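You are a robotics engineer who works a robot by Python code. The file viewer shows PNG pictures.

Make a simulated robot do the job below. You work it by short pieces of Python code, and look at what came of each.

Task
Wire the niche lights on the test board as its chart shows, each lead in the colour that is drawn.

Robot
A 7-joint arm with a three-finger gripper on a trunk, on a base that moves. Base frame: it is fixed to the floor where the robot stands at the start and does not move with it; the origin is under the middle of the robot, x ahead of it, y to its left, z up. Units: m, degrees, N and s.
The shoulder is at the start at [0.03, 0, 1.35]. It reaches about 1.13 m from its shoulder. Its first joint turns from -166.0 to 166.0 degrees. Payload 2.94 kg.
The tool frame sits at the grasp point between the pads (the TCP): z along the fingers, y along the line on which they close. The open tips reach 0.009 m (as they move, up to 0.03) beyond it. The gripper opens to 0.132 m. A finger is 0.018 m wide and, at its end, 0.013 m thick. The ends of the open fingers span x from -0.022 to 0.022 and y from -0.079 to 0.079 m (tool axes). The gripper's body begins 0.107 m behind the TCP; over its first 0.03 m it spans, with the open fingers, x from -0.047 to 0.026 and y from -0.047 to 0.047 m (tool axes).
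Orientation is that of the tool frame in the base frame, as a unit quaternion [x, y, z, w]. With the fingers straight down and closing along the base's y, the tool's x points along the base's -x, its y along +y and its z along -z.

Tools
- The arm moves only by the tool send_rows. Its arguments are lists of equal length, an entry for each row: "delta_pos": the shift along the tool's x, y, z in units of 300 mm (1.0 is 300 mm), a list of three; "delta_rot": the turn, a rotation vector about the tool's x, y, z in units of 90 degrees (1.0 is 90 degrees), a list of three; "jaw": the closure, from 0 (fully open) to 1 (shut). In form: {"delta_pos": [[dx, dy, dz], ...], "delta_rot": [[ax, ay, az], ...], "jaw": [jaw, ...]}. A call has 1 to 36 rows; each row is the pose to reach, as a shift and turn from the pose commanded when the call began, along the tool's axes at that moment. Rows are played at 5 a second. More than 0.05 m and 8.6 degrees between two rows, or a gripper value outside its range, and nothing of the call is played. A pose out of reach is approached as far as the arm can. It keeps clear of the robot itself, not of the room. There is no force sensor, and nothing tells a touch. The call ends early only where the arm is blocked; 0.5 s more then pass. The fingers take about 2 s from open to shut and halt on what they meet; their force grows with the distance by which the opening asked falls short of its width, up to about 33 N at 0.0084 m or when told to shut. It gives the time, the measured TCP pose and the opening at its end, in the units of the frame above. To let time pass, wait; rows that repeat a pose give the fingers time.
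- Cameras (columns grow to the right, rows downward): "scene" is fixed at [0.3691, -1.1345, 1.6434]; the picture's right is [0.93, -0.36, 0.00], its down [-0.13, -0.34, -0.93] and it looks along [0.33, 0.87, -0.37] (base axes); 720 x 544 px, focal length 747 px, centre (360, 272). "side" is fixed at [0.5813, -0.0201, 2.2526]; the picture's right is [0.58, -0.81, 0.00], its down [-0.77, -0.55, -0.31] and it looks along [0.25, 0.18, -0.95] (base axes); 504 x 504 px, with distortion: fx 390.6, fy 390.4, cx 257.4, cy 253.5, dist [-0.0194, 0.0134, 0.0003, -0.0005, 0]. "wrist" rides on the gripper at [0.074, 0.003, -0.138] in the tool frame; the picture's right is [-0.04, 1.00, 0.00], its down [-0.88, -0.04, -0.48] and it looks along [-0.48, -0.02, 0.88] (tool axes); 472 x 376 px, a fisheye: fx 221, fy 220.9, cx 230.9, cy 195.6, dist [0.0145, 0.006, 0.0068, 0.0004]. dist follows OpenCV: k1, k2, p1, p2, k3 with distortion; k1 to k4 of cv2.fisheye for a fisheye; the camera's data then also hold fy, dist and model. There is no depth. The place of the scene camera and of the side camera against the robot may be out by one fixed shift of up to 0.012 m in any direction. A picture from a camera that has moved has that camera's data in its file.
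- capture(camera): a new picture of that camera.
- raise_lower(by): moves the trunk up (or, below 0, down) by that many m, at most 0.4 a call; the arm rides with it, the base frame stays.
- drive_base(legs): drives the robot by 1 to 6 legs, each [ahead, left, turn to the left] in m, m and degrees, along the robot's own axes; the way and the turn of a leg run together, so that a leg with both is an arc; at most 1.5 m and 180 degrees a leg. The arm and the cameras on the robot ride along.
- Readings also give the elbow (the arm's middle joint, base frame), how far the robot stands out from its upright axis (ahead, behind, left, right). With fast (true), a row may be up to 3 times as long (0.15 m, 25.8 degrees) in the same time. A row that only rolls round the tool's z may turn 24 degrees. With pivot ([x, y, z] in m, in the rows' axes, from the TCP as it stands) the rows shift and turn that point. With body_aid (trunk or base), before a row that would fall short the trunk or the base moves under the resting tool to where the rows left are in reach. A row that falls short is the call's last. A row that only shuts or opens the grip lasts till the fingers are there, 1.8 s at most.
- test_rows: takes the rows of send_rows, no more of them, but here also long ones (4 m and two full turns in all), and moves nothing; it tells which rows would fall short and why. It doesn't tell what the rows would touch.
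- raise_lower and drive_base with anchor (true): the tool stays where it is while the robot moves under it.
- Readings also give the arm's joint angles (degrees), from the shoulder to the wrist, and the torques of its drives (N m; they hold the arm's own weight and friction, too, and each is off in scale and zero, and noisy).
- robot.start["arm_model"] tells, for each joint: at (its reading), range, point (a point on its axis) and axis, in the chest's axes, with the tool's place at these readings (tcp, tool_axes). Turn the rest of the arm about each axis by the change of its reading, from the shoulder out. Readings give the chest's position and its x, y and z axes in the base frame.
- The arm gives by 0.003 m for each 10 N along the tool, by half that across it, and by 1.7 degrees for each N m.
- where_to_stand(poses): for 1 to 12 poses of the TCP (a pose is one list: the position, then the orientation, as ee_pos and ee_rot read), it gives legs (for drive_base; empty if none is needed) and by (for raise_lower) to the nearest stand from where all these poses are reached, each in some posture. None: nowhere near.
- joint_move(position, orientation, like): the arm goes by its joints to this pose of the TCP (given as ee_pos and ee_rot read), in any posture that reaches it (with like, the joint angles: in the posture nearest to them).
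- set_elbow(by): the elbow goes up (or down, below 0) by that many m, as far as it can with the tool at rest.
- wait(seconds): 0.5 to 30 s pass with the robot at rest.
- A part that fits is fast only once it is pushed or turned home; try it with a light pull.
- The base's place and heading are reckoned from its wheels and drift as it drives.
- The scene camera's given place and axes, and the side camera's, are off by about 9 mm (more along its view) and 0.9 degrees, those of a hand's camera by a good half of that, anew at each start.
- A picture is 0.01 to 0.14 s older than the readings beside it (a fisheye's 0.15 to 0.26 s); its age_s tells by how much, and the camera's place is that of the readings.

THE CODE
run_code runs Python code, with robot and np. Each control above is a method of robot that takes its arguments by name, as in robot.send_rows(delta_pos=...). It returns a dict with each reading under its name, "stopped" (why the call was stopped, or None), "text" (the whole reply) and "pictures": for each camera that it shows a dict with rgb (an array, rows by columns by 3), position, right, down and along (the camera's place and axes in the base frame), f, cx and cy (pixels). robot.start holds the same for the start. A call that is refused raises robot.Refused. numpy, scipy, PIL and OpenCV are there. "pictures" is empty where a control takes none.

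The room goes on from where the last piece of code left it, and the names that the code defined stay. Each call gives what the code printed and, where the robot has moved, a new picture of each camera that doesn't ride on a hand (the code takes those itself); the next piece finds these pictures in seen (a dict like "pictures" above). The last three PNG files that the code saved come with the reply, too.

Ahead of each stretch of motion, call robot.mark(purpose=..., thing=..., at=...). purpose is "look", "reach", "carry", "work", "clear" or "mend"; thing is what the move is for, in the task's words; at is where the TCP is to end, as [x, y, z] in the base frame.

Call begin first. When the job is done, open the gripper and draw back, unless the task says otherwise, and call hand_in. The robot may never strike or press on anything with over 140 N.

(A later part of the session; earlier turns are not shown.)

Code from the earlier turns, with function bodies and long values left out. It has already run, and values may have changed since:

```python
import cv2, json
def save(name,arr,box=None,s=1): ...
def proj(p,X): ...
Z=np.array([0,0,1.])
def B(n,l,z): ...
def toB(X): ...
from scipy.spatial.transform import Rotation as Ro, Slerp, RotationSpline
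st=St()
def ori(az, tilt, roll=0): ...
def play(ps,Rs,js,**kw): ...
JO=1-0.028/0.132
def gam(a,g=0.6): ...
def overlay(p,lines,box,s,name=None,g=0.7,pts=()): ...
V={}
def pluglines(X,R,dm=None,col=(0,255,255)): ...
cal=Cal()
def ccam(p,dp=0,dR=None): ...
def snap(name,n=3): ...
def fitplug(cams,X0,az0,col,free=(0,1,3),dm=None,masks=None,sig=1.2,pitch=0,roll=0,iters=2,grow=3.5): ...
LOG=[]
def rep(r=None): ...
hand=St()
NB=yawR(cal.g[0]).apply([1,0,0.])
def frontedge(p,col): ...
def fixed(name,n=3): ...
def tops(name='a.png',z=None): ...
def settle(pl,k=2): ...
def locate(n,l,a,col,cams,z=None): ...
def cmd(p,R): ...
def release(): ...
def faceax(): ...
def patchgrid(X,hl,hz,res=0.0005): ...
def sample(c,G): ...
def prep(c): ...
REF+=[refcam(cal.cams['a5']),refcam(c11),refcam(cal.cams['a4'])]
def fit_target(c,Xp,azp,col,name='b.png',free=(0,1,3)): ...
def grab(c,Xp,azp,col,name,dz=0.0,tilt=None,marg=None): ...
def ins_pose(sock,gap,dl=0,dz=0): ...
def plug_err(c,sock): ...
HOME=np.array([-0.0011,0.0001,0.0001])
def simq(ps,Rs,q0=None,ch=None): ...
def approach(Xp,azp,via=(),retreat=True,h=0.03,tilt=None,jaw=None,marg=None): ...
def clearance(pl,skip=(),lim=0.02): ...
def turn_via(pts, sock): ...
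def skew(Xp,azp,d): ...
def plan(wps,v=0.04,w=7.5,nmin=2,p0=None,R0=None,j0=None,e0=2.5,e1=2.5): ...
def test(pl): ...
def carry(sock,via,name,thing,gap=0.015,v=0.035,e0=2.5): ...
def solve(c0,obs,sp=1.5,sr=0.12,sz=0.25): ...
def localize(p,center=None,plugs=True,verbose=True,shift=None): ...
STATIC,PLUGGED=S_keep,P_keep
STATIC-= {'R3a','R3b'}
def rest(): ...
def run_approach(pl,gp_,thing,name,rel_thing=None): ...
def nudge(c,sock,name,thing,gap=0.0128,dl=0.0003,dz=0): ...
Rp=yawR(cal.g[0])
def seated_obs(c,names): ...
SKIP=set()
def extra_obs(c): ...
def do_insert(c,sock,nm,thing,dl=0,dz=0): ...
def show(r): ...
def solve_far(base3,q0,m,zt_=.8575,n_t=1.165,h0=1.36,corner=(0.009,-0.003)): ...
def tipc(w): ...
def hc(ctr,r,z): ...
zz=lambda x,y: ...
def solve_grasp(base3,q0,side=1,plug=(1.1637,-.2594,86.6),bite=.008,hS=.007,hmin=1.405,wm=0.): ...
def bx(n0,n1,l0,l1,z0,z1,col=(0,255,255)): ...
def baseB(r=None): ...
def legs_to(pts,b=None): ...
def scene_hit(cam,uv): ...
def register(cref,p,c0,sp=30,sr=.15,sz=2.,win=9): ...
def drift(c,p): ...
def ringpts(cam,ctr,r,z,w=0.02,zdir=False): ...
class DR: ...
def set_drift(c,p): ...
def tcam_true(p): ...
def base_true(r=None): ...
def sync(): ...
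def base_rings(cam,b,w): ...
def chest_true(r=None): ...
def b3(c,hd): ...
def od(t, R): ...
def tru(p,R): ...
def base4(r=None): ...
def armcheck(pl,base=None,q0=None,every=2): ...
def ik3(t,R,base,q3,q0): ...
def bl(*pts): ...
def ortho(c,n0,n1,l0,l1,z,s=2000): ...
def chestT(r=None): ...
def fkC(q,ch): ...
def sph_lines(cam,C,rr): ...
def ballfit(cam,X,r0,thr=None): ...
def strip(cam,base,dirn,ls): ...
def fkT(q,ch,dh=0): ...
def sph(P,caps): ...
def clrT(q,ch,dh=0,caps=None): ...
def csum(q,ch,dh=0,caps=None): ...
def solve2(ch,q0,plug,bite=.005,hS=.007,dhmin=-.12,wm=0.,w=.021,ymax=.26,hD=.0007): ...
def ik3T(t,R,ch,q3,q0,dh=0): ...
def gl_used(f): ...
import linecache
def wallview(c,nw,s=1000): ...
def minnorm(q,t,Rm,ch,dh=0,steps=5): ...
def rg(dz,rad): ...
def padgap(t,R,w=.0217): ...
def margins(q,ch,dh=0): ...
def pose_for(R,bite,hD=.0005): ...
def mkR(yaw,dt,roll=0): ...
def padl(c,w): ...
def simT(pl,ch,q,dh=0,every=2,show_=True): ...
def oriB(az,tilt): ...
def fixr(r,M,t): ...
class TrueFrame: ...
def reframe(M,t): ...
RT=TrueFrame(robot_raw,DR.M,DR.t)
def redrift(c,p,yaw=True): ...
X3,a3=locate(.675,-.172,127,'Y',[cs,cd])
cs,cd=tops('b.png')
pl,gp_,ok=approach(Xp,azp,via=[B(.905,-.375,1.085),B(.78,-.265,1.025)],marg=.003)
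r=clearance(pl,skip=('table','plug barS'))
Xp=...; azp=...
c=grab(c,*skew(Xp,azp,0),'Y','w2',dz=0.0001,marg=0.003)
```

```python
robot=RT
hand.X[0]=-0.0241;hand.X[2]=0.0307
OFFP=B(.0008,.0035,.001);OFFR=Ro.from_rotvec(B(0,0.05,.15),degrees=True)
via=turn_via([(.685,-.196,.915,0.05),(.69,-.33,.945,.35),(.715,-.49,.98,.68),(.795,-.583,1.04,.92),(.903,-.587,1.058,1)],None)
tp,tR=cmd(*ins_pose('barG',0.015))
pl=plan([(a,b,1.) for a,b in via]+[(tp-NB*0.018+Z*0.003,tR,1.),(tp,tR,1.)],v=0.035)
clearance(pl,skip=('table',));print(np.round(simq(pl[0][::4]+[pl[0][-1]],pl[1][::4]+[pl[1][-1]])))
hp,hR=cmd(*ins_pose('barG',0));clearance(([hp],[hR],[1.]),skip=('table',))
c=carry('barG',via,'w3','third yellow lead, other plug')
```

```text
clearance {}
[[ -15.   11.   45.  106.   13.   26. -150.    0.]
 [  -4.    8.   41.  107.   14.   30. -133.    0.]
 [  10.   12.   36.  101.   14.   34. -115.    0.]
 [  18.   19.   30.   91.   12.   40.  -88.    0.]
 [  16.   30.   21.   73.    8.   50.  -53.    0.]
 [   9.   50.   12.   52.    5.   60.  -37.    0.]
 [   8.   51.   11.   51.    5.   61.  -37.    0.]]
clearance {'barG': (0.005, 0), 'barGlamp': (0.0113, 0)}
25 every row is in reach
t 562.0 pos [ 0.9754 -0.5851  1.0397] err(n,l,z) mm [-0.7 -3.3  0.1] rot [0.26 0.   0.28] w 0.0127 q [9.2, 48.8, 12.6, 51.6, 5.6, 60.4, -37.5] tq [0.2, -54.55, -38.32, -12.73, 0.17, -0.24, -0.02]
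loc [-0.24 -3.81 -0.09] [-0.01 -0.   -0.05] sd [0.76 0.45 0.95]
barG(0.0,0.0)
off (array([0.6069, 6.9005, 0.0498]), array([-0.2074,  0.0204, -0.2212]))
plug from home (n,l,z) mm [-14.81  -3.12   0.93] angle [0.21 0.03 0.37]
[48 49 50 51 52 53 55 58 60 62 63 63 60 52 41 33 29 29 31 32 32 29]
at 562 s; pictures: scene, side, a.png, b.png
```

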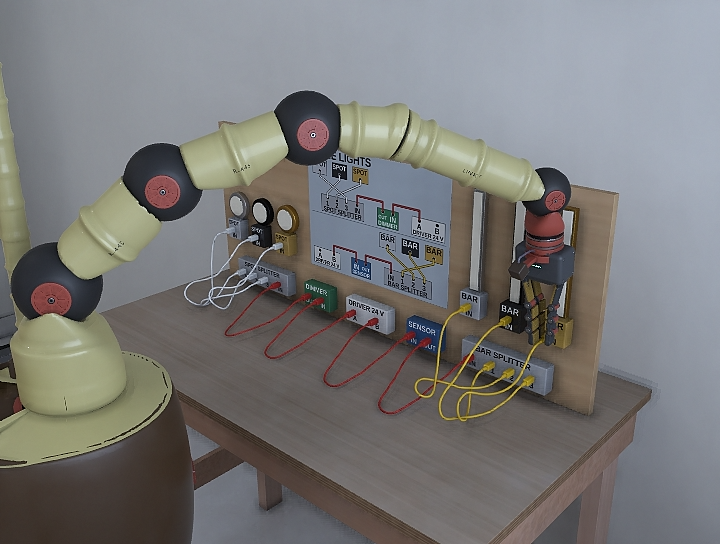

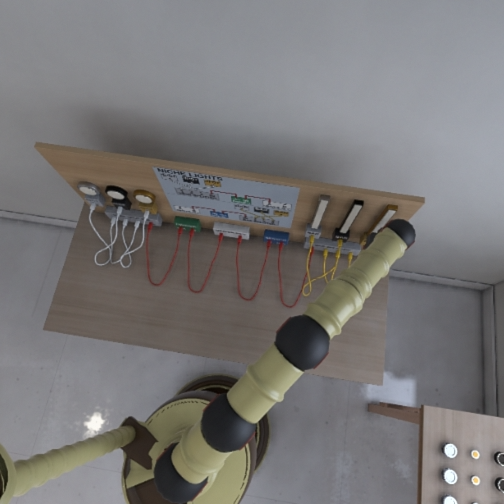

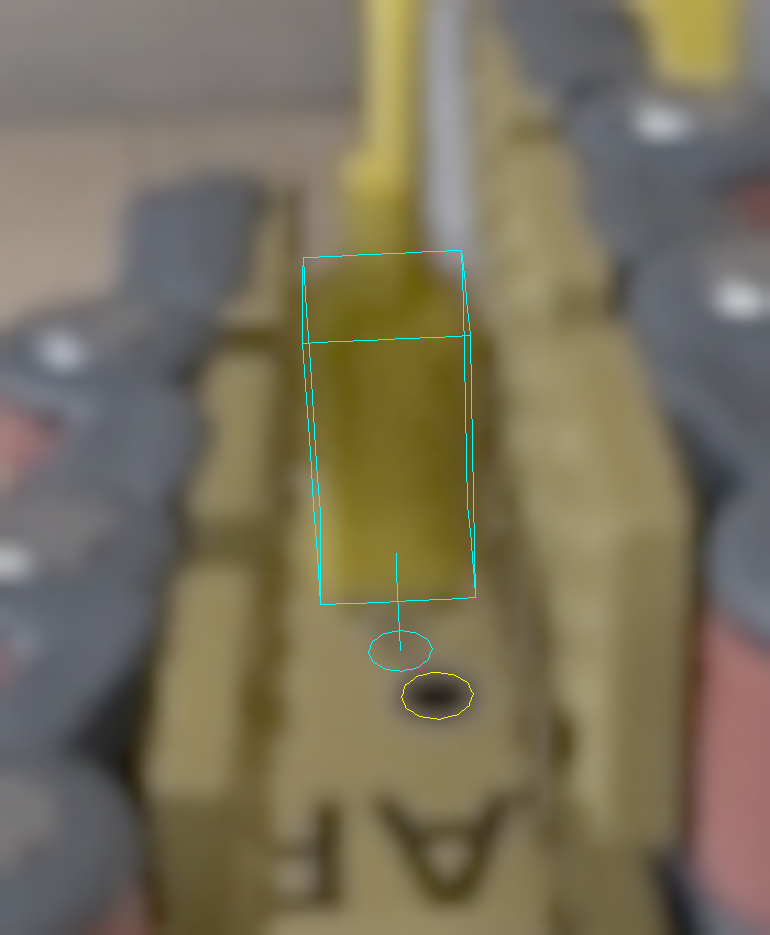

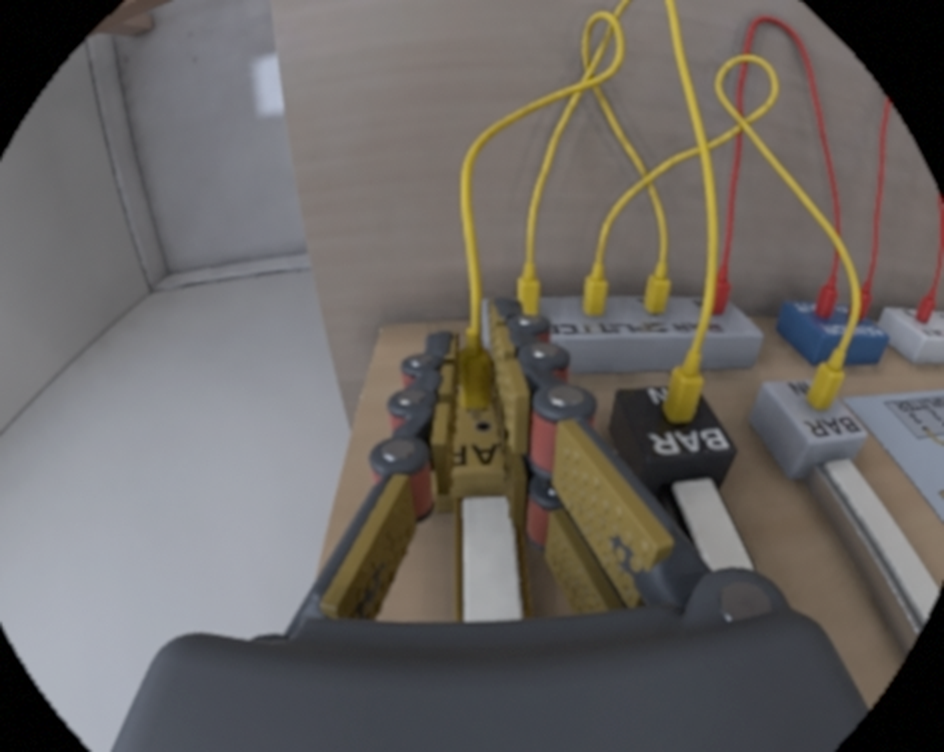

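```python
robot=RT
def txt_obs(c,refs,pts,hl=.012,hz=.0045,verbose=True):
    obs=[];nn,ll=faceax()
    for nm,X in pts.items():
        G_=patchgrid(X,hl,hz);I0,uv=sample(c,G_);u,v=np.round(uv.reshape(-1,2)).astype(int).T
        if u.min()<3 or u.max()>468 or v.min()<3 or v.max()>372 or c['mask'][v,u].any(): continue
        for k,rc in enumerate(refs):
            T,ut=sample(rc,G_);u,v=np.round(ut.reshape(-1,2)).astype(int).T
            if u.min()<3 or u.max()>468 or v.min()<3 or v.max()>372 or rc['mask'][v,u].any(): continue
            I,_=sample(c,patchgrid(X,hl+.004,hz+.004));m=cv2.matchTemplate(I,T,cv2.TM_CCOEFF_NORMED);i,j=np.unravel_index(m.argmax(),m.shape)
            if not(0<i<m.shape[0]-1 and 0<j<m.shape[1]-1) or m[i,j]<.85: continue
            dj=(m[i,j-1]-m[i,j+1])/(2*(m[i,j-1]-2*m[i,j]+m[i,j+1]));di=(m[i-1,j]-m[i+1,j])/(2*(m[i-1,j]-2*m[i,j]+m[i+1,j]))
            d=-ll*((j+dj)*.0005-.004)-Z*((i+di)*.0005-.004)
            if verbose: print(nm,k,round(float(m[i,j]),2),np.round(toB(d)*1000,2))
            obs.append((nm,X,proj(c,X+d),.3))
    return obs
refs=[r_ for r_ in REF if any(r_['rgb'] is V[k]['rgb'] for k in('t5','u3','v3'))];print(len(refs))
nn,ll=faceax()
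TX={'barBt':cal.P['barB']+Z*.017,'barSt':cal.P['barS']+Z*.017,'spl1':cal.P['BS2']+Z*.019+ll*.012,'spl2':cal.P['BS1']+Z*.019,'spl3':cal.P['BS1']+Z*.019+ll*.03,'sen':(cal.P['SENIN']+cal.P['SENOUT'])/2+Z*.019}
o2=txt_obs(c,refs,TX)
c2,x,sd,e=solve(prep(ccam(V['w3'])),c['obs']+o2,sp=3);c2['obs']=c['obs'];print(toB(x[:3]),x[3:],sd,np.round(e,2).tolist());plug_err(c2,'barG')
print(seated_obs(c2,['BS1','BS2','BS3','barB','barS']))
print(seated_obs(refs[2],['BS1','BS2','BSIN','barB','SENIN','SENOUT']))
```

```text
3
barBt 2 0.95 [0.   0.16 0.19]
[ 0.0661 -3.8583 -0.452 ] [-0.0073 -0.0033  0.0089] [0.4449 0.2941 0.5383 0.1163 0.118  0.1835] [[0.0, -0.01], [0.01, 0.03]]
plug from home (n,l,z) mm [-14.5   -3.14   0.57] angle [0.21 0.03 0.43]
{'BS1': (array([-2.51, -0.19,  0.  ]), 5.61), 'BS2': (array([-1.13, -0.34,  0.  ]), 5.54), 'BS3': (array([ 0.62, -0.54,  0.  ]), 4.02), 'barB': (array([-0.47,  0.1 ,  0.  ]), 7.95), 'barS': (array([-1.02,  0.06,  0.  ]), 9.15)}
{'BS1': (array([-1.98, -1.05,  0.  ]), 5.42), 'BS2': (array([-0.61, -0.22,  0.  ]), 5.85), 'BSIN': (array([-1.25, -0.2 ,  0.  ]), 3.83), 'barB': (array([ 0.05, -0.75,  0.  ]), 8.96), 'SENIN': (array([-0.32,  0.59,  0.  ]), 4.68), 'SENOUT': (array([-1.1 , -0.31,  0.  ]), 4.6)}
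at 562 s; pictures: none, as the robot has not moved
```

```python
robot=RT
_eo2=extra_obs
def extra_obs(c): return _eo2(c)+txt_obs(c,refs,TX,verbose=False)
REF.append(c2);refs.append(c2)
redrift(c2,V['w3'],yaw=False)
hand.X[0]=-0.0238
c=nudge(c2,'barG','w4','third yellow lead, other plug',gap=.0128,dl=0.0003,dz=0)
```

```text
drift update [ 0.1 -3.9 -0.5] 0.01
t 563.1 pos [ 0.9773 -0.5862  1.039 ] err(n,l,z) mm [-1.  -4.4 -0.1] rot [ 0.06 -0.33  0.1 ] w 0.0127 q [8.9, 48.1, 13.0, 52.3, 5.4, 59.4, -36.7] tq [0.17, -54.05, -38.52, -12.96, 0.2, -0.24, 0.04]
loc [ 0.44  2.48 -0.51] [0.01 0.02 0.13] sd [0.36 0.18 0.39]
barG(-0.0,-0.0) barS_t(0.1,0.1) barSt(0.1,0.1) spl1(-0.1,-0.0) spl2(0.4,0.2) spl2(0.0,0.1) spl3(-2.2,-0.1) sen(-0.9,-0.7)
off (array([ 0.5345,  2.162 , -0.2336]), array([-0.0543,  0.2864, -0.2129]))
plug from home (n,l,z) mm [-12.85   1.13   0.78] angle [-0.15 -0.27 -0.07]
at 563 s; pictures: scene, side, a.png
```

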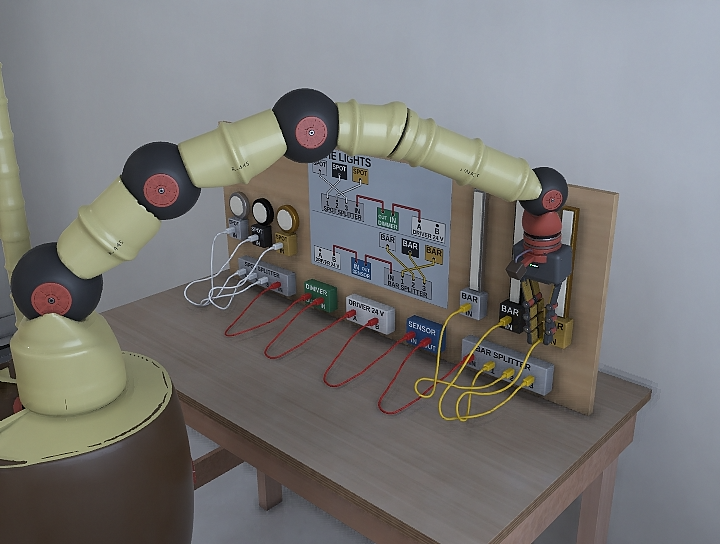

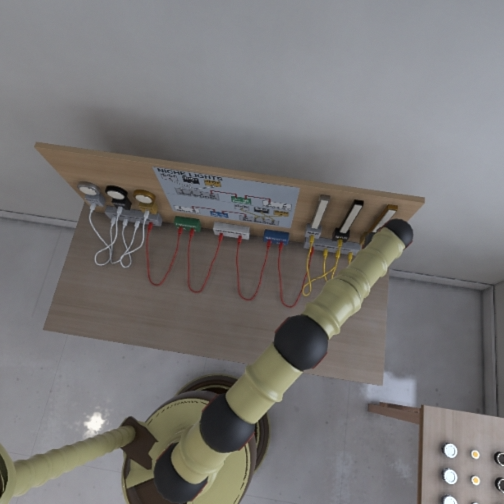

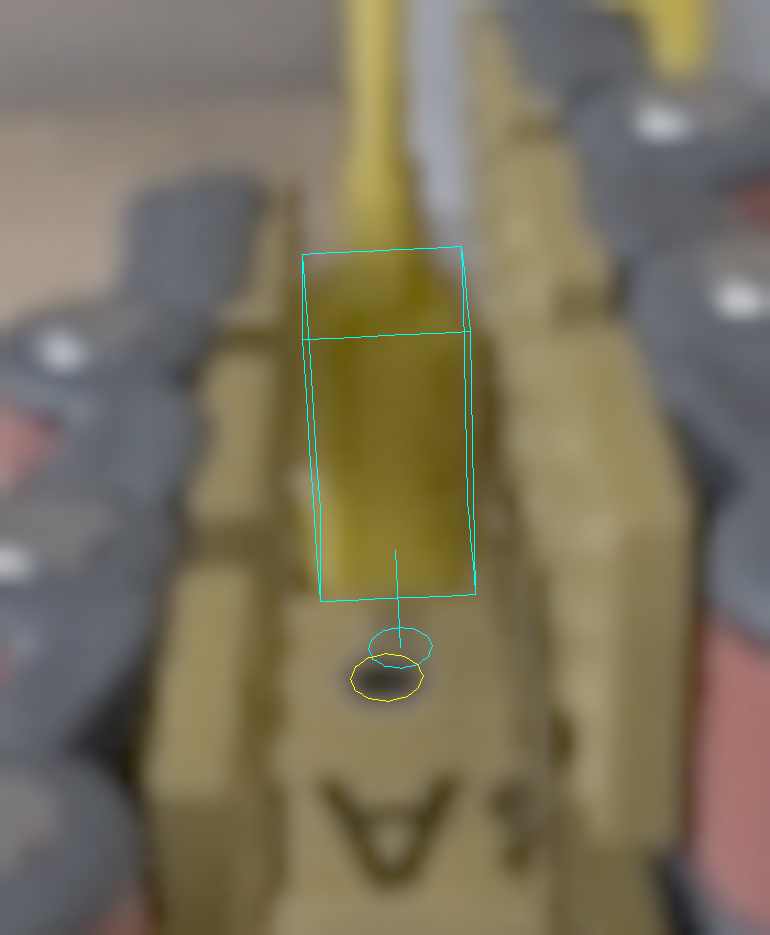

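```python
robot=RT
refs.append(c)
c=do_insert(c,'barG','w5','third yellow lead, other plug',dl=0.0002,dz=0.0)
save('b.png',gam(V['w5h']['rgb'] if 'w5h' in V else V['w5i']['rgb'],.8),None,3)
```

```text
socket seen off by l,z -0.03 -0.05
plug from home (n,l,z) mm [-12.85   1.15   0.78] angle [-0.15 -0.27 -0.07]
t 564.2 pos [ 0.9832 -0.5867  1.0389] err(n,l,z) mm [-2.9 -3.7  0.4] rot [0.22 0.16 0.02] w 0.0133 q [8.5, 50.2, 11.8, 50.1, 4.8, 61.4, -35.9] tq [-1.83, -53.55, -39.73, -14.14, 1.06, -1.05, -0.03]
dtq [-2.   0.5 -1.2 -1.2  0.9 -0.8 -0.1]
loc [-0.4   1.61 -0.35] [ 0.01 -0.04  0.06] sd [0.3  0.31 0.32]
plug from home (n,l,z) mm [-8.08  0.37 -0.33] angle [ 0.08  0.48 -0.19]
[49 49 49 50 51 53 55 58 59 62 63 63 62 57 48 36 25 18 15 15 18 25]
t 565.1 pos [ 0.9903 -0.5861  1.0385] err(n,l,z) mm [-6.4 -3.1  0. ] rot [0.24 0.74 0.02] w 0.0133 q [8.1, 52.6, 10.6, 47.5, 4.5, 63.4, -35.3] tq [-5.02, -54.43, -40.87, -15.85, 2.3, -3.7, 0.01]
dtq push [-5.2 -0.4 -2.3 -2.9  2.1 -3.5 -0. ]
t 565.8 pos [ 0.99   -0.586   1.0381] err(n,l,z) mm [ 1.1 -3.1 -0.4] rot [-0.    0.21  0.01] w 0.0133 q [8.3, 51.0, 11.4, 49.1, 4.9, 61.7, -35.8] tq [-0.83, -52.18, -36.56, -12.07, 0.82, 0.1, -0.02]
dtq pull [-1.   1.9  2.   0.9  0.6  0.3 -0.1]
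loc [-0.5   1.26  1.34] [0.08 0.12 0.04] sd [0.3  0.32 0.34]
plug from home (n,l,z) mm [-1.25  0.3  -0.17] angle [ 0.    0.47 -0.15]
[48 49 49 50 51 52 53 55 57 59 61 62 61 56 48 39 34 32 32 33 33 32]
at 566 s; pictures: scene, side, a.png, b.png
```

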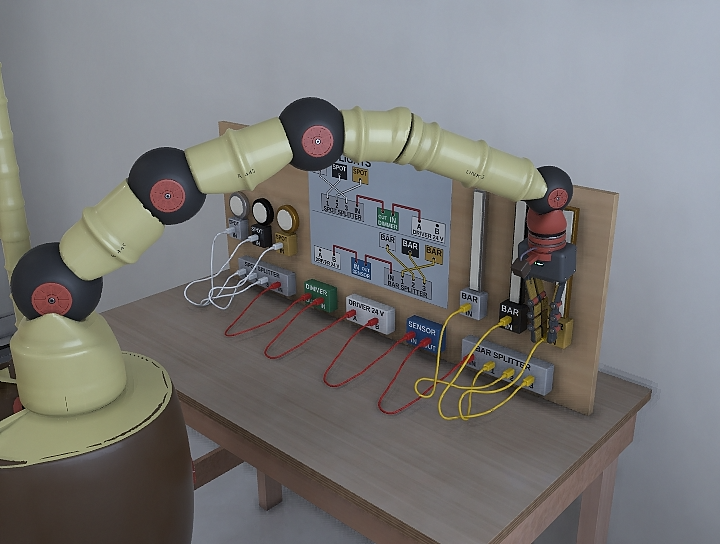

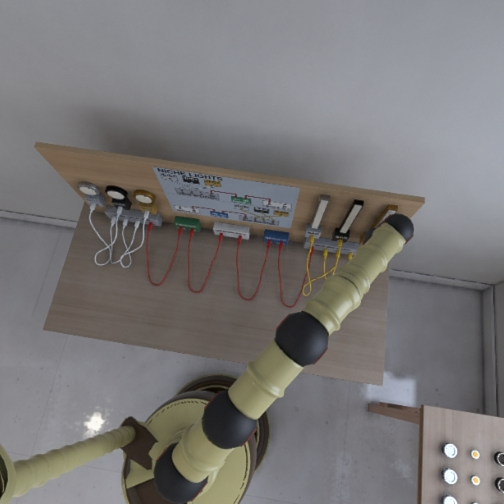

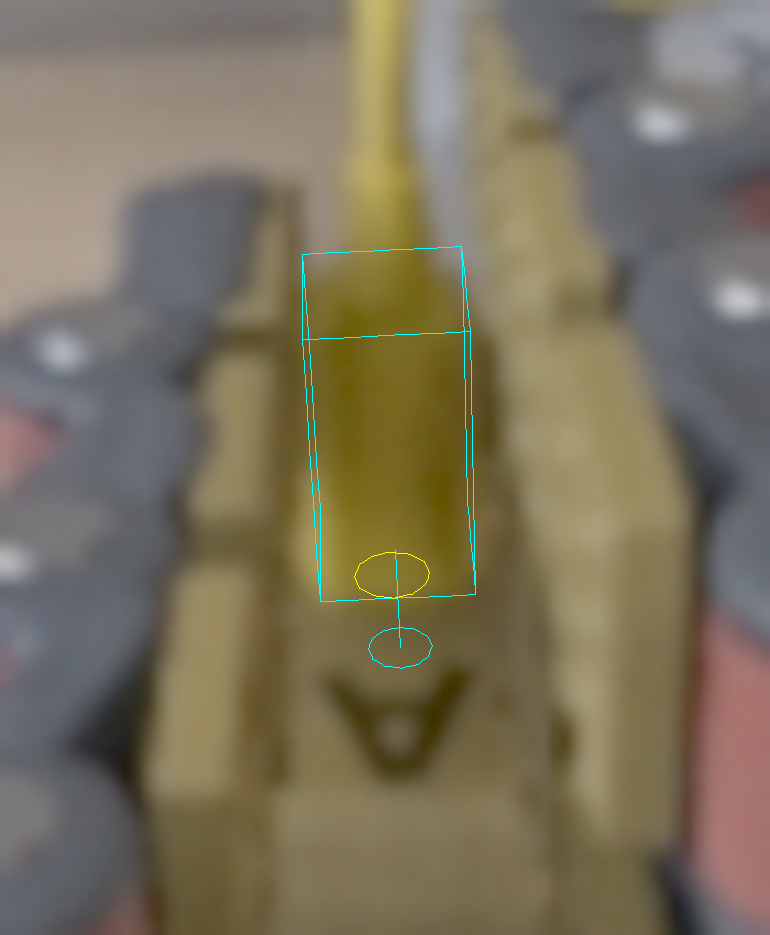

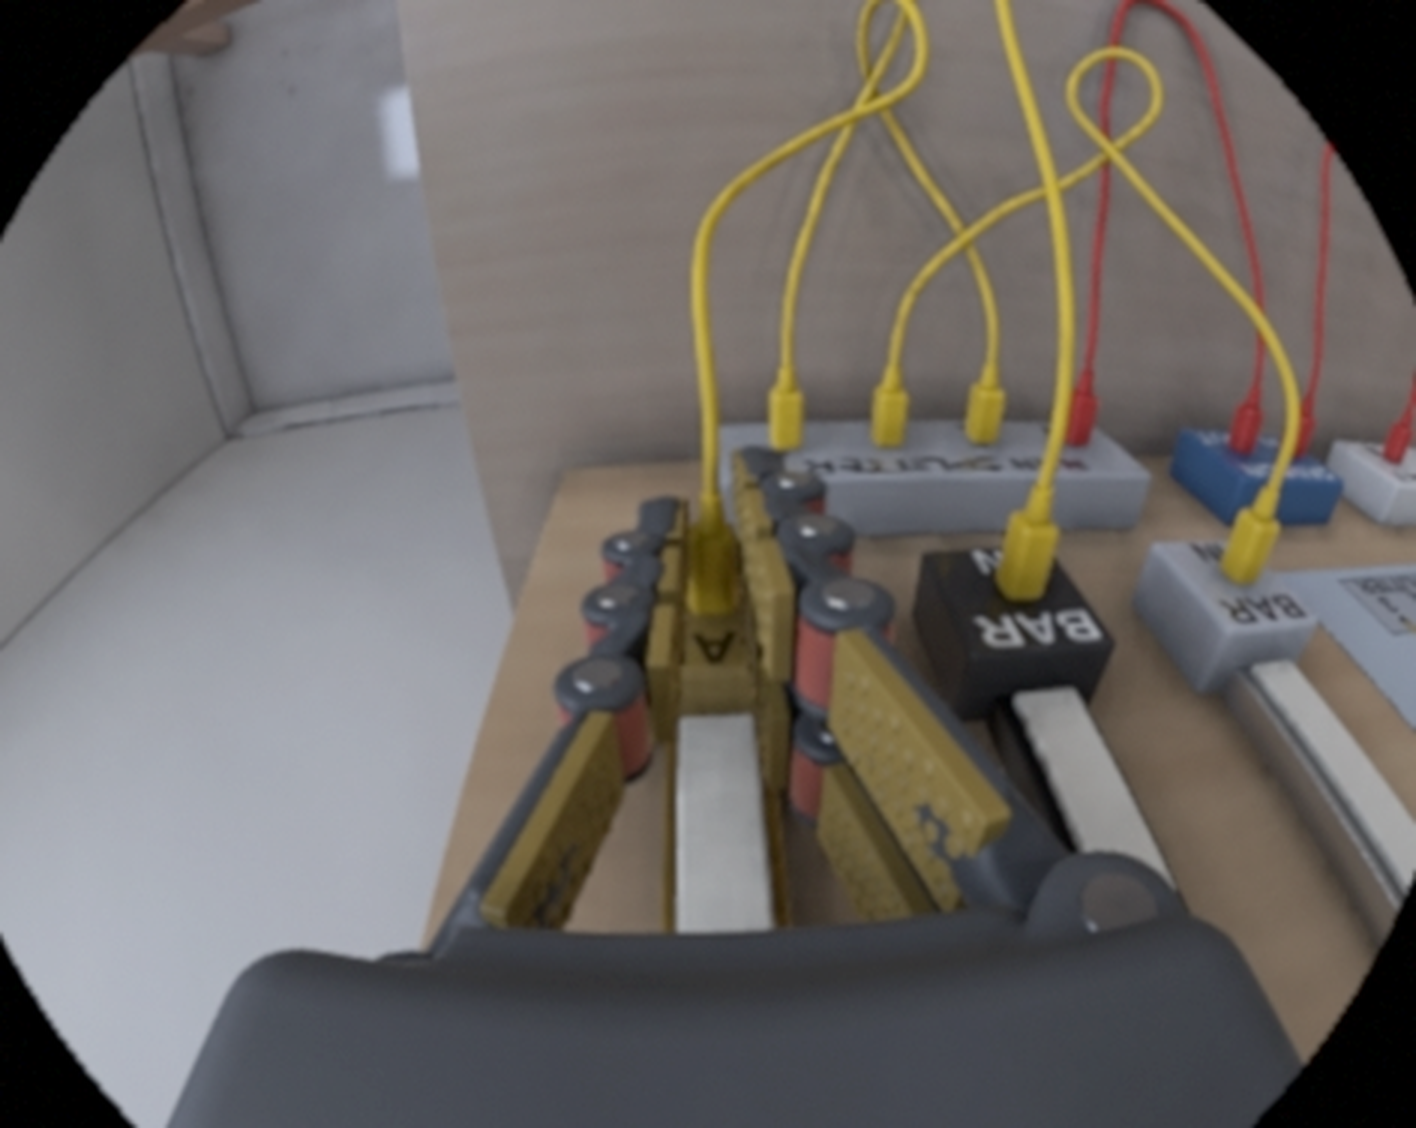

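```python
robot=RT
SKIP.add('barG')
robot.mark(purpose='work',thing='third yellow lead, other plug',at=ins_pose('barG',0)[0].tolist())
p0_=st.p.copy();play([p0_-NB*.0025]*2,[st.R]*2,[1.]*2);rep();print('dtq pull',np.round(np.array(st.last['joint torques'])-hand.t0,1))
p=snap('w6',4);c=localize(p,plugs=False,verbose=True);e=plug_err(c,'barG');print(frontedge(p,'Y'));SKIP.discard('barG')
save('a.png',np.hstack([gam(V[k]['rgb'],.55)[170:235,215:260] for k in('t6h','u4h','v4h','w5h','w6')]),None,7)
```

```text
t 566.3 pos [ 0.989  -0.5872  1.0387] err(n,l,z) mm [ 2.6 -4.3  0.2] rot [-0.09 -0.6   0.03] w 0.0133 q [8.4, 49.8, 12.1, 50.4, 5.1, 60.3, -35.9] tq [1.19, -51.05, -33.35, -8.94, -0.04, 2.62, -0.11]
dtq pull [ 1.   3.   5.2  4.  -0.2  2.9 -0.2]
loc [0.2  1.45 0.18] [0.   0.15 0.07] sd [0.31 0.33 0.34]
BS2_t(-0.2,0.2) barS_t(0.0,-0.1) barS_b(-0.1,-0.0) barB_t(-0.1,-0.2) barB_b(0.0,0.0) barBt(0.1,-0.0) barBt(0.1,-0.0) barSt(0.2,0.0) barSt(0.1,-0.0) spl1(-0.1,0.2) spl2(0.1,-0.2) spl2(0.3,0.5) spl2(-0.1,-0.1) spl3(-2.2,-0.4) spl3(0.0,-0.0) sen(-0.1,0.3)
plug from home (n,l,z) mm [-1.29  0.21 -0.21] angle [-0.12 -0.12 -0.16]
[46 46 47 47 48 50 53 55 57 59 61 62 61 56 48 40 34 32 32 32 32 32]
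at 566 s; pictures: scene, side, a.png
```

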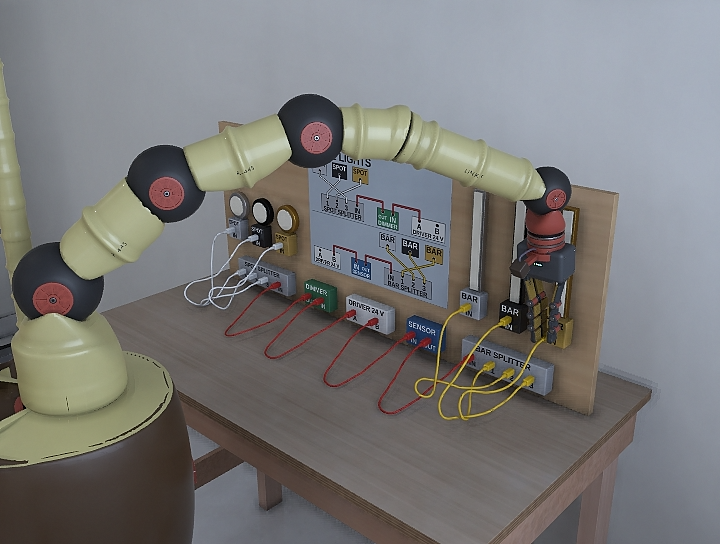

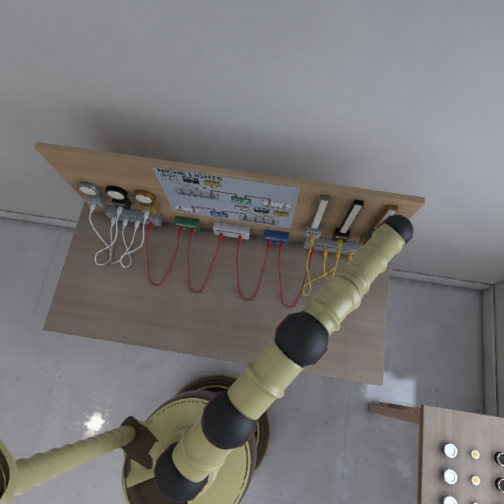

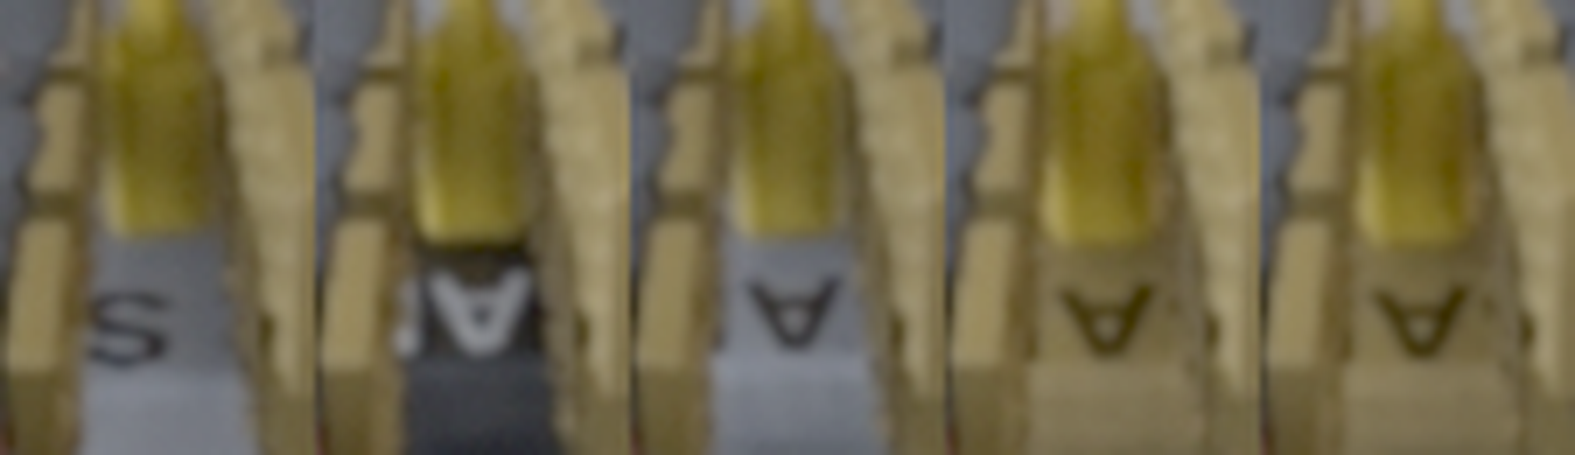

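```python
robot=RT
PLUGGED['barG']='Y'
save('a.png',np.hstack([gam(V[k]['rgb'],.55)[170:235,215:260] for k in('t6h','k4h')]),None,9)
ln=sum([pluglines(cal.P[s]+Rp.apply(HOME),Rp)[:-2] for s in('BS1','BS2','BS3','BSIN','barB','barS')],[])
overlay(c,ln,(245,110,440,215),7,'b.png',g=.6)
cs=fixed('scene',6);overlay(cs,[],(440,290,580,410),9,'c.png',g=.8)
print(seated_obs(c,['BS1','BS2','BS3','BSIN','barB','barS']))
```

```text
{'BS1': (array([-2.24, -0.25,  0.  ]), 5.28), 'BS2': (array([-0.77, -0.35,  0.  ]), 5.83), 'BS3': (array([ 0.18, -0.8 ,  0.  ]), 5.23), 'BSIN': (array([-1.57, -0.  ,  0.  ]), 5.87), 'barB': (array([-0.48, -0.02,  0.  ]), 8.23), 'barS': (array([-1.05, -0.12,  0.  ]), 9.97)}
at 566 s; pictures: a.png, b.png, c.png
```

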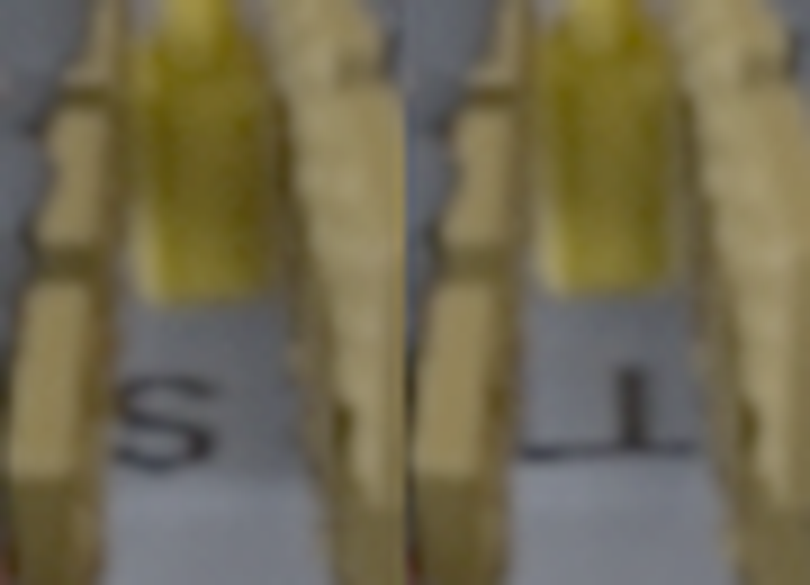

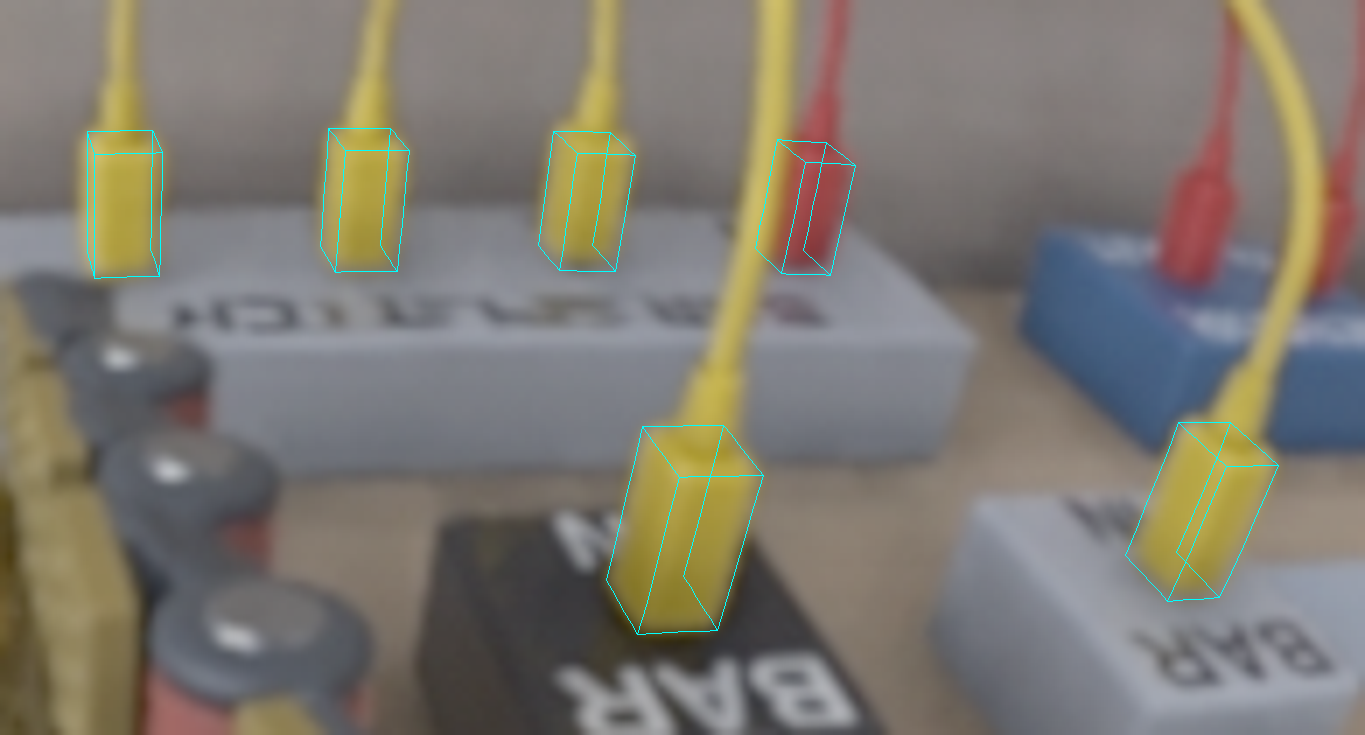

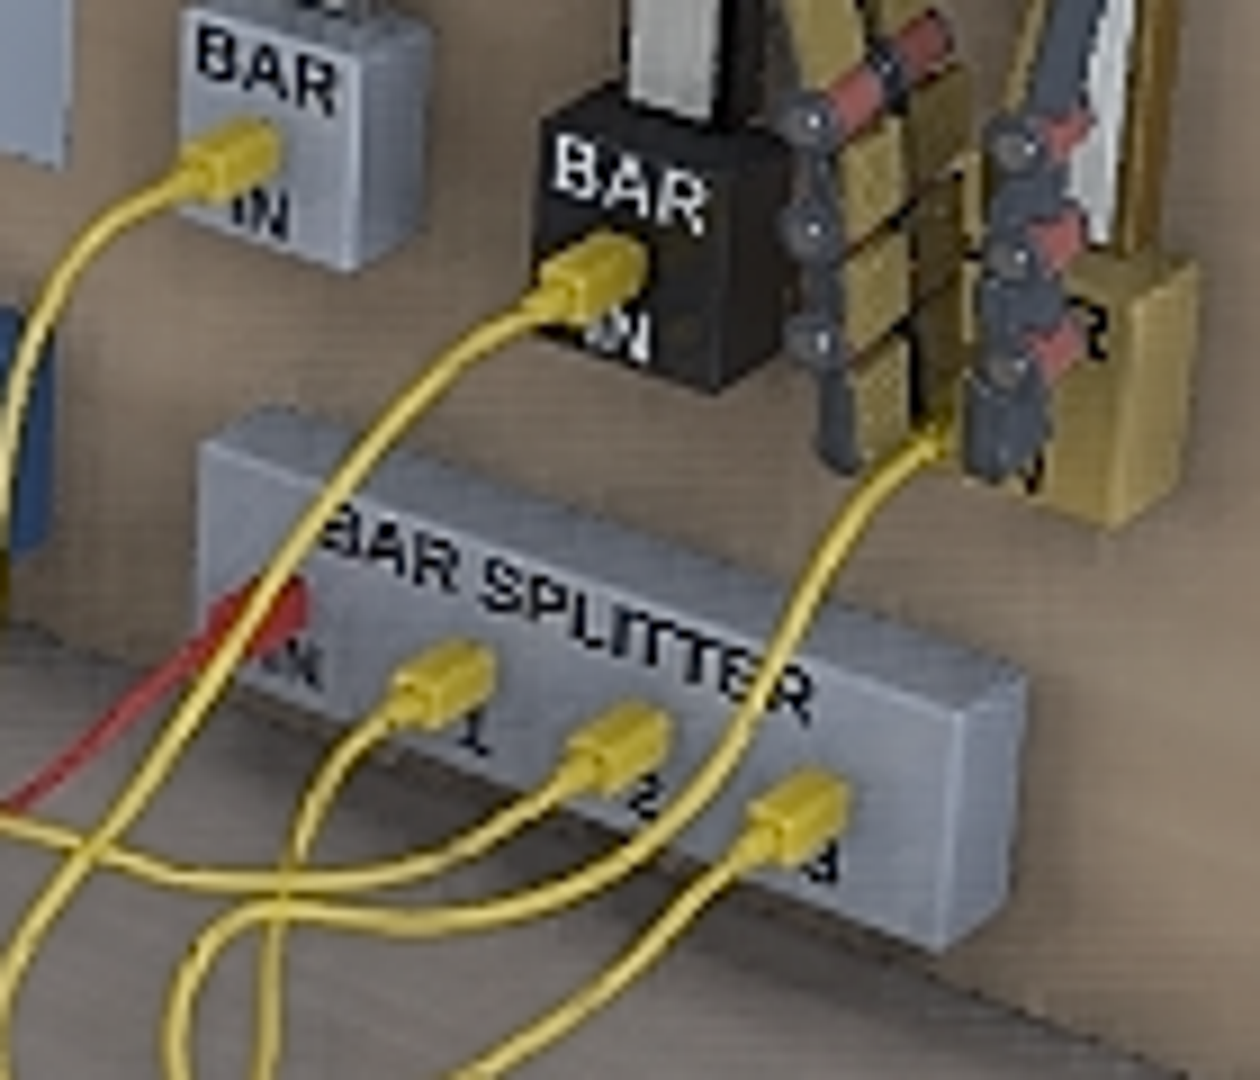

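```python
robot=RT
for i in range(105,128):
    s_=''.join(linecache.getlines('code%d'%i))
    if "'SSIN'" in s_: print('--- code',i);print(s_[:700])
for k in V:
    if k.endswith('h'):
        i=[j for j,(t_,p_,R_,r_) in enumerate(LOG) if np.allclose(r_['ee_pos'],V[k]['ee'],atol=2e-4)]
        if not i: continue
        j=i[0];print(k,np.round(toB(V[k]['ee']),3),' | '.join('cmd %.1f read %.1f tq6 %.1f'%(toB(LOG[m][1])[0]*1000,toB(LOG[m][3]['ee_pos'])[0]*1000,LOG[m][3]['joint torques'][5]) for m in(j-3,j-2,j-1,j)))
cd=fixed('side',6)
for s in PLUGGED:
    try:
        x,e=fitplug([cs],cal.P[s]+Rp.apply(HOME),cal.g[0],PLUGGED[s],free=(0,1),sig=.7,iters=3,grow=2.5);print(s,np.round(toB(x[:3]-(cal.P[s]+Rp.apply(HOME))*1000),2),e,np.round(toB(cal.P[s]),4))
    except Exception as ex: print(s,ex)
```

```text
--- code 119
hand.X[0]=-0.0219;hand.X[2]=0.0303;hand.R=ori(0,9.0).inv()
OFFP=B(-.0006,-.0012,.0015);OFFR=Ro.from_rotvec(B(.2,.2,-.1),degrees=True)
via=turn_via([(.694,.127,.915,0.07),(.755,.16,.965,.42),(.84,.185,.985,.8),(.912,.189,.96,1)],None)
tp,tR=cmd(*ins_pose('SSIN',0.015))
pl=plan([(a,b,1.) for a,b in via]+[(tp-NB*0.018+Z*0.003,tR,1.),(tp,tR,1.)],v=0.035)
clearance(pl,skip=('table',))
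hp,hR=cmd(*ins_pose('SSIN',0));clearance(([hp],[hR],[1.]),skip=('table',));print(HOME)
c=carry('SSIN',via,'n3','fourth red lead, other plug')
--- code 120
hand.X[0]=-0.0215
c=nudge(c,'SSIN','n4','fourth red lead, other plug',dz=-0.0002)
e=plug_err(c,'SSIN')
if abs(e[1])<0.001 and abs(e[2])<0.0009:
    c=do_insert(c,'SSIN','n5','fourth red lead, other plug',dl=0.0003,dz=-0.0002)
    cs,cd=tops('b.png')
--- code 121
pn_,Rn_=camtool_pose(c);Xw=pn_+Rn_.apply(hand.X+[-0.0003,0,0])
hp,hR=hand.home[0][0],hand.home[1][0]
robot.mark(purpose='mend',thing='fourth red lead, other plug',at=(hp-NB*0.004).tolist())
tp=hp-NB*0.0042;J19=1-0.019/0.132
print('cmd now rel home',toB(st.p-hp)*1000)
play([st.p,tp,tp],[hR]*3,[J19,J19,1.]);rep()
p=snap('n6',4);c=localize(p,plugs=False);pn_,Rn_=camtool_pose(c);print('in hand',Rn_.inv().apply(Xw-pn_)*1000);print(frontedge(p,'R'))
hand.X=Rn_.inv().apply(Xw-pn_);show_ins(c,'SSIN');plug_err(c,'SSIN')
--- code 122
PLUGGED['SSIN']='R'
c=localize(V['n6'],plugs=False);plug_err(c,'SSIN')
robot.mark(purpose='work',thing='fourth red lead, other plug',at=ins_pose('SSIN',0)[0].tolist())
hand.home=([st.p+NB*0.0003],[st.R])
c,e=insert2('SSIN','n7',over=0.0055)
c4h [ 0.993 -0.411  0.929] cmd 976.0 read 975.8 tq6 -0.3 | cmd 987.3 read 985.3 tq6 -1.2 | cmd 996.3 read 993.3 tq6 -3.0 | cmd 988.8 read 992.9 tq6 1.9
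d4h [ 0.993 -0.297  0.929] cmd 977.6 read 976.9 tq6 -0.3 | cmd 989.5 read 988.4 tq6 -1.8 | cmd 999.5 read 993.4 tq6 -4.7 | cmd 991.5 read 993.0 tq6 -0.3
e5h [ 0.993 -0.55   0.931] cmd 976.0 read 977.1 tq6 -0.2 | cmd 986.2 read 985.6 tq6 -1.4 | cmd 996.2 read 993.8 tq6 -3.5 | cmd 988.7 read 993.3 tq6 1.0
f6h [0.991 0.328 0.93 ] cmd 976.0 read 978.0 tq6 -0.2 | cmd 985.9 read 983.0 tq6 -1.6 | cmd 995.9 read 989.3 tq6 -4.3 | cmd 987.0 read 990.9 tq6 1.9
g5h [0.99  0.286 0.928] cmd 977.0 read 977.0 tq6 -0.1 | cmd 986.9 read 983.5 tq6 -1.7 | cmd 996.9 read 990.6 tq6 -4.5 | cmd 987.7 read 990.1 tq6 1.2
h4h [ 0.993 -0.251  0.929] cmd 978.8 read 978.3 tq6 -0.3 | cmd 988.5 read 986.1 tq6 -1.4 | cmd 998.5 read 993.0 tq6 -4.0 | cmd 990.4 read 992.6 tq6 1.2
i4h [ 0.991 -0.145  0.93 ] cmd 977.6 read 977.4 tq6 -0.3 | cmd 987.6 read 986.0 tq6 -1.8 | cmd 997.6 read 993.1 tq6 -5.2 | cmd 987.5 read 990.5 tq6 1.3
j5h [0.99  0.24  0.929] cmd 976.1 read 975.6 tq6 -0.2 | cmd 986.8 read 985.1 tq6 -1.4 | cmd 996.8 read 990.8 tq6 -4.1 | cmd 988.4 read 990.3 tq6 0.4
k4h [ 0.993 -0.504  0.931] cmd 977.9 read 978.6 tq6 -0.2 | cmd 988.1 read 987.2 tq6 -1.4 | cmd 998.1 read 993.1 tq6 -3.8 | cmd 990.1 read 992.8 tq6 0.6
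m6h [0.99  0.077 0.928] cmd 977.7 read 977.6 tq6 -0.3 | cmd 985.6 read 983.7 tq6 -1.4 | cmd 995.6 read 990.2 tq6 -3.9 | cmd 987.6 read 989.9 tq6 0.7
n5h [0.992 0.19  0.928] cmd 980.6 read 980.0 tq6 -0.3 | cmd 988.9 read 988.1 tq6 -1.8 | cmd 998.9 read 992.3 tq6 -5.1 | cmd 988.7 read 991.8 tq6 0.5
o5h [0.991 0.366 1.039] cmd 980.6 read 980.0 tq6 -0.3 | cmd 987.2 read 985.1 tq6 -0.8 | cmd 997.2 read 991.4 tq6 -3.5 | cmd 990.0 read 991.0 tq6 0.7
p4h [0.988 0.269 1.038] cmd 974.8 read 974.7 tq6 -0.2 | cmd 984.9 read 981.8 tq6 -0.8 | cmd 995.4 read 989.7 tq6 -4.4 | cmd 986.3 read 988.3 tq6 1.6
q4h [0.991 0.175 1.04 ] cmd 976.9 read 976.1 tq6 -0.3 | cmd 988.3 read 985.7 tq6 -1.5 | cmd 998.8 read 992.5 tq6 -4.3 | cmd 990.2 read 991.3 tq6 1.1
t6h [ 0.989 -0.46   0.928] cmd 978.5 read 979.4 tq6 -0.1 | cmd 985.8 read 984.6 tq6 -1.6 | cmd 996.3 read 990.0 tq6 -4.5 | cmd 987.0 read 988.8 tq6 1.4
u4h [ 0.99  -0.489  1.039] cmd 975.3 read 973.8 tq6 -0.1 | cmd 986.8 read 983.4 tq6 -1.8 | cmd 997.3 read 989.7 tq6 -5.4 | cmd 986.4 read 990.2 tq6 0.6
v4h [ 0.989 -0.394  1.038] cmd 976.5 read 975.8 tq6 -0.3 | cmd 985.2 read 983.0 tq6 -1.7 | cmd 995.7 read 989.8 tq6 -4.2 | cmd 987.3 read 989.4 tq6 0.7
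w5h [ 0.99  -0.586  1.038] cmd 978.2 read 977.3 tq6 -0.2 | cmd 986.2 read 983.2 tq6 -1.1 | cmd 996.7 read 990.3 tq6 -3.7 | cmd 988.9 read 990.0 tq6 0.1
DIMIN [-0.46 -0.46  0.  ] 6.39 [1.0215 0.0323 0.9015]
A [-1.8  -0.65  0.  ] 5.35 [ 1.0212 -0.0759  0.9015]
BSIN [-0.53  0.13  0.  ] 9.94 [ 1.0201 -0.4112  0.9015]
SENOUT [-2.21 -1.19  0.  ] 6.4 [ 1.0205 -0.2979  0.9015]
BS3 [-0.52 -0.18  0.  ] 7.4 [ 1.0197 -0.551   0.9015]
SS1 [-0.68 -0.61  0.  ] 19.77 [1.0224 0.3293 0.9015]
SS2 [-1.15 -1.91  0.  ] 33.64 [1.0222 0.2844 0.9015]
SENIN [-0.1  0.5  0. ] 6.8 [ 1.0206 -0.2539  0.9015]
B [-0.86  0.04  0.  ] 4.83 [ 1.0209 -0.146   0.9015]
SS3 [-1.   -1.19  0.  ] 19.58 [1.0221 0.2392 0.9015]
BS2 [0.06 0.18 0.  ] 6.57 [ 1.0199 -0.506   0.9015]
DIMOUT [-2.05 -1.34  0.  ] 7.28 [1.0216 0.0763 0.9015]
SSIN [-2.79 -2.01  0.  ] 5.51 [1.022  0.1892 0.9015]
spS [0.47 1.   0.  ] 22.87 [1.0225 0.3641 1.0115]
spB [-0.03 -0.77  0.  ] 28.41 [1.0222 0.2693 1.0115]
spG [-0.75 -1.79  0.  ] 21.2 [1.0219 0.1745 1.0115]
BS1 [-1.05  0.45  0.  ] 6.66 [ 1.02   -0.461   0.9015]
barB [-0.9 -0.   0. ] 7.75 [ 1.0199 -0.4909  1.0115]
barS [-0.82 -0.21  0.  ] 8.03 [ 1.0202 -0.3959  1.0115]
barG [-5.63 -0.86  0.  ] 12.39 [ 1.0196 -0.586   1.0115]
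at 566 s; pictures: none, as the robot has not moved
```

```python
robot=RT
pend=B(.76,-.50,1.20)
pl=settle(plan([(st.p+B(-.008,0,.028),st.R,JO),(B(.915,-.575,1.115),st.R,.6),(pend,ori(cal.g[0],14),0.)],v=.035,j0=JO,e1=4),4)
r=clearance(pl,skip=('table','plug barG'))
if test(pl) and min(v[0] for v in r.values())>.004:
    robot.mark(purpose='clear',thing='third yellow lead',at=pend.tolist())
    release();play(*pl);rep();rest();p=snap('end',6);print(st.last['text'])
    cs=fixed('scene',6);cd=fixed('side',6)
    save('a.png',gam(p['rgb'],.8),None,3);save('b.png',gam(cs['rgb'],.8),(160,110,640,450),3);save('c.png',gam(cd['rgb'],.8),(30,130,430,390),3)
```

```text
clearance {'barG': (0.0107, 0), 'barGlamp': (0.0167, 0)}
15 every row is in reach
t 570.6 pos [ 0.7591 -0.5037  1.1994] err(n,l,z) mm [-0.9 -3.7 -0.6] rot [ 0.03  0.04 -0.14] w 0.1322 q [16.5, 4.3, 22.1, 91.6, 12.0, 51.9, -48.5] tq [0.32, -29.96, -31.43, -12.75, 0.42, -0.13, 0.03]
time: 571.1
ee_pos: [0.9219, -0.0928, 1.1993]
ee_rot: [-0.235, 0.964, 0.029, 0.118]
gripper_width: 0.1322
joint angles: [16.5, 4.3, 22.1, 91.6, 12.0, 51.9, -48.5]
joint torques: [0.51, -30.69, -31.17, -12.54, 0.46, -0.24, 0.0]
elbow: [0.4872, -0.028, 1.621]
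trunk travel left (down, up): [-0.276, 0.264]
robot x, y, heading: [0.3044, 0.0066, 2.0]
stands out: [0.653, 0.284, 0.272, 0.273]
chest position: [0.3137, 0.01, 1.2146]
chest axes: [[0.9994, 0.0353, -0.0041], [-0.0353, 0.9994, 0.0], [0.0041, 0.0001, 1.0]]
at 571 s; pictures: scene, side, a.png, b.png, c.png
```

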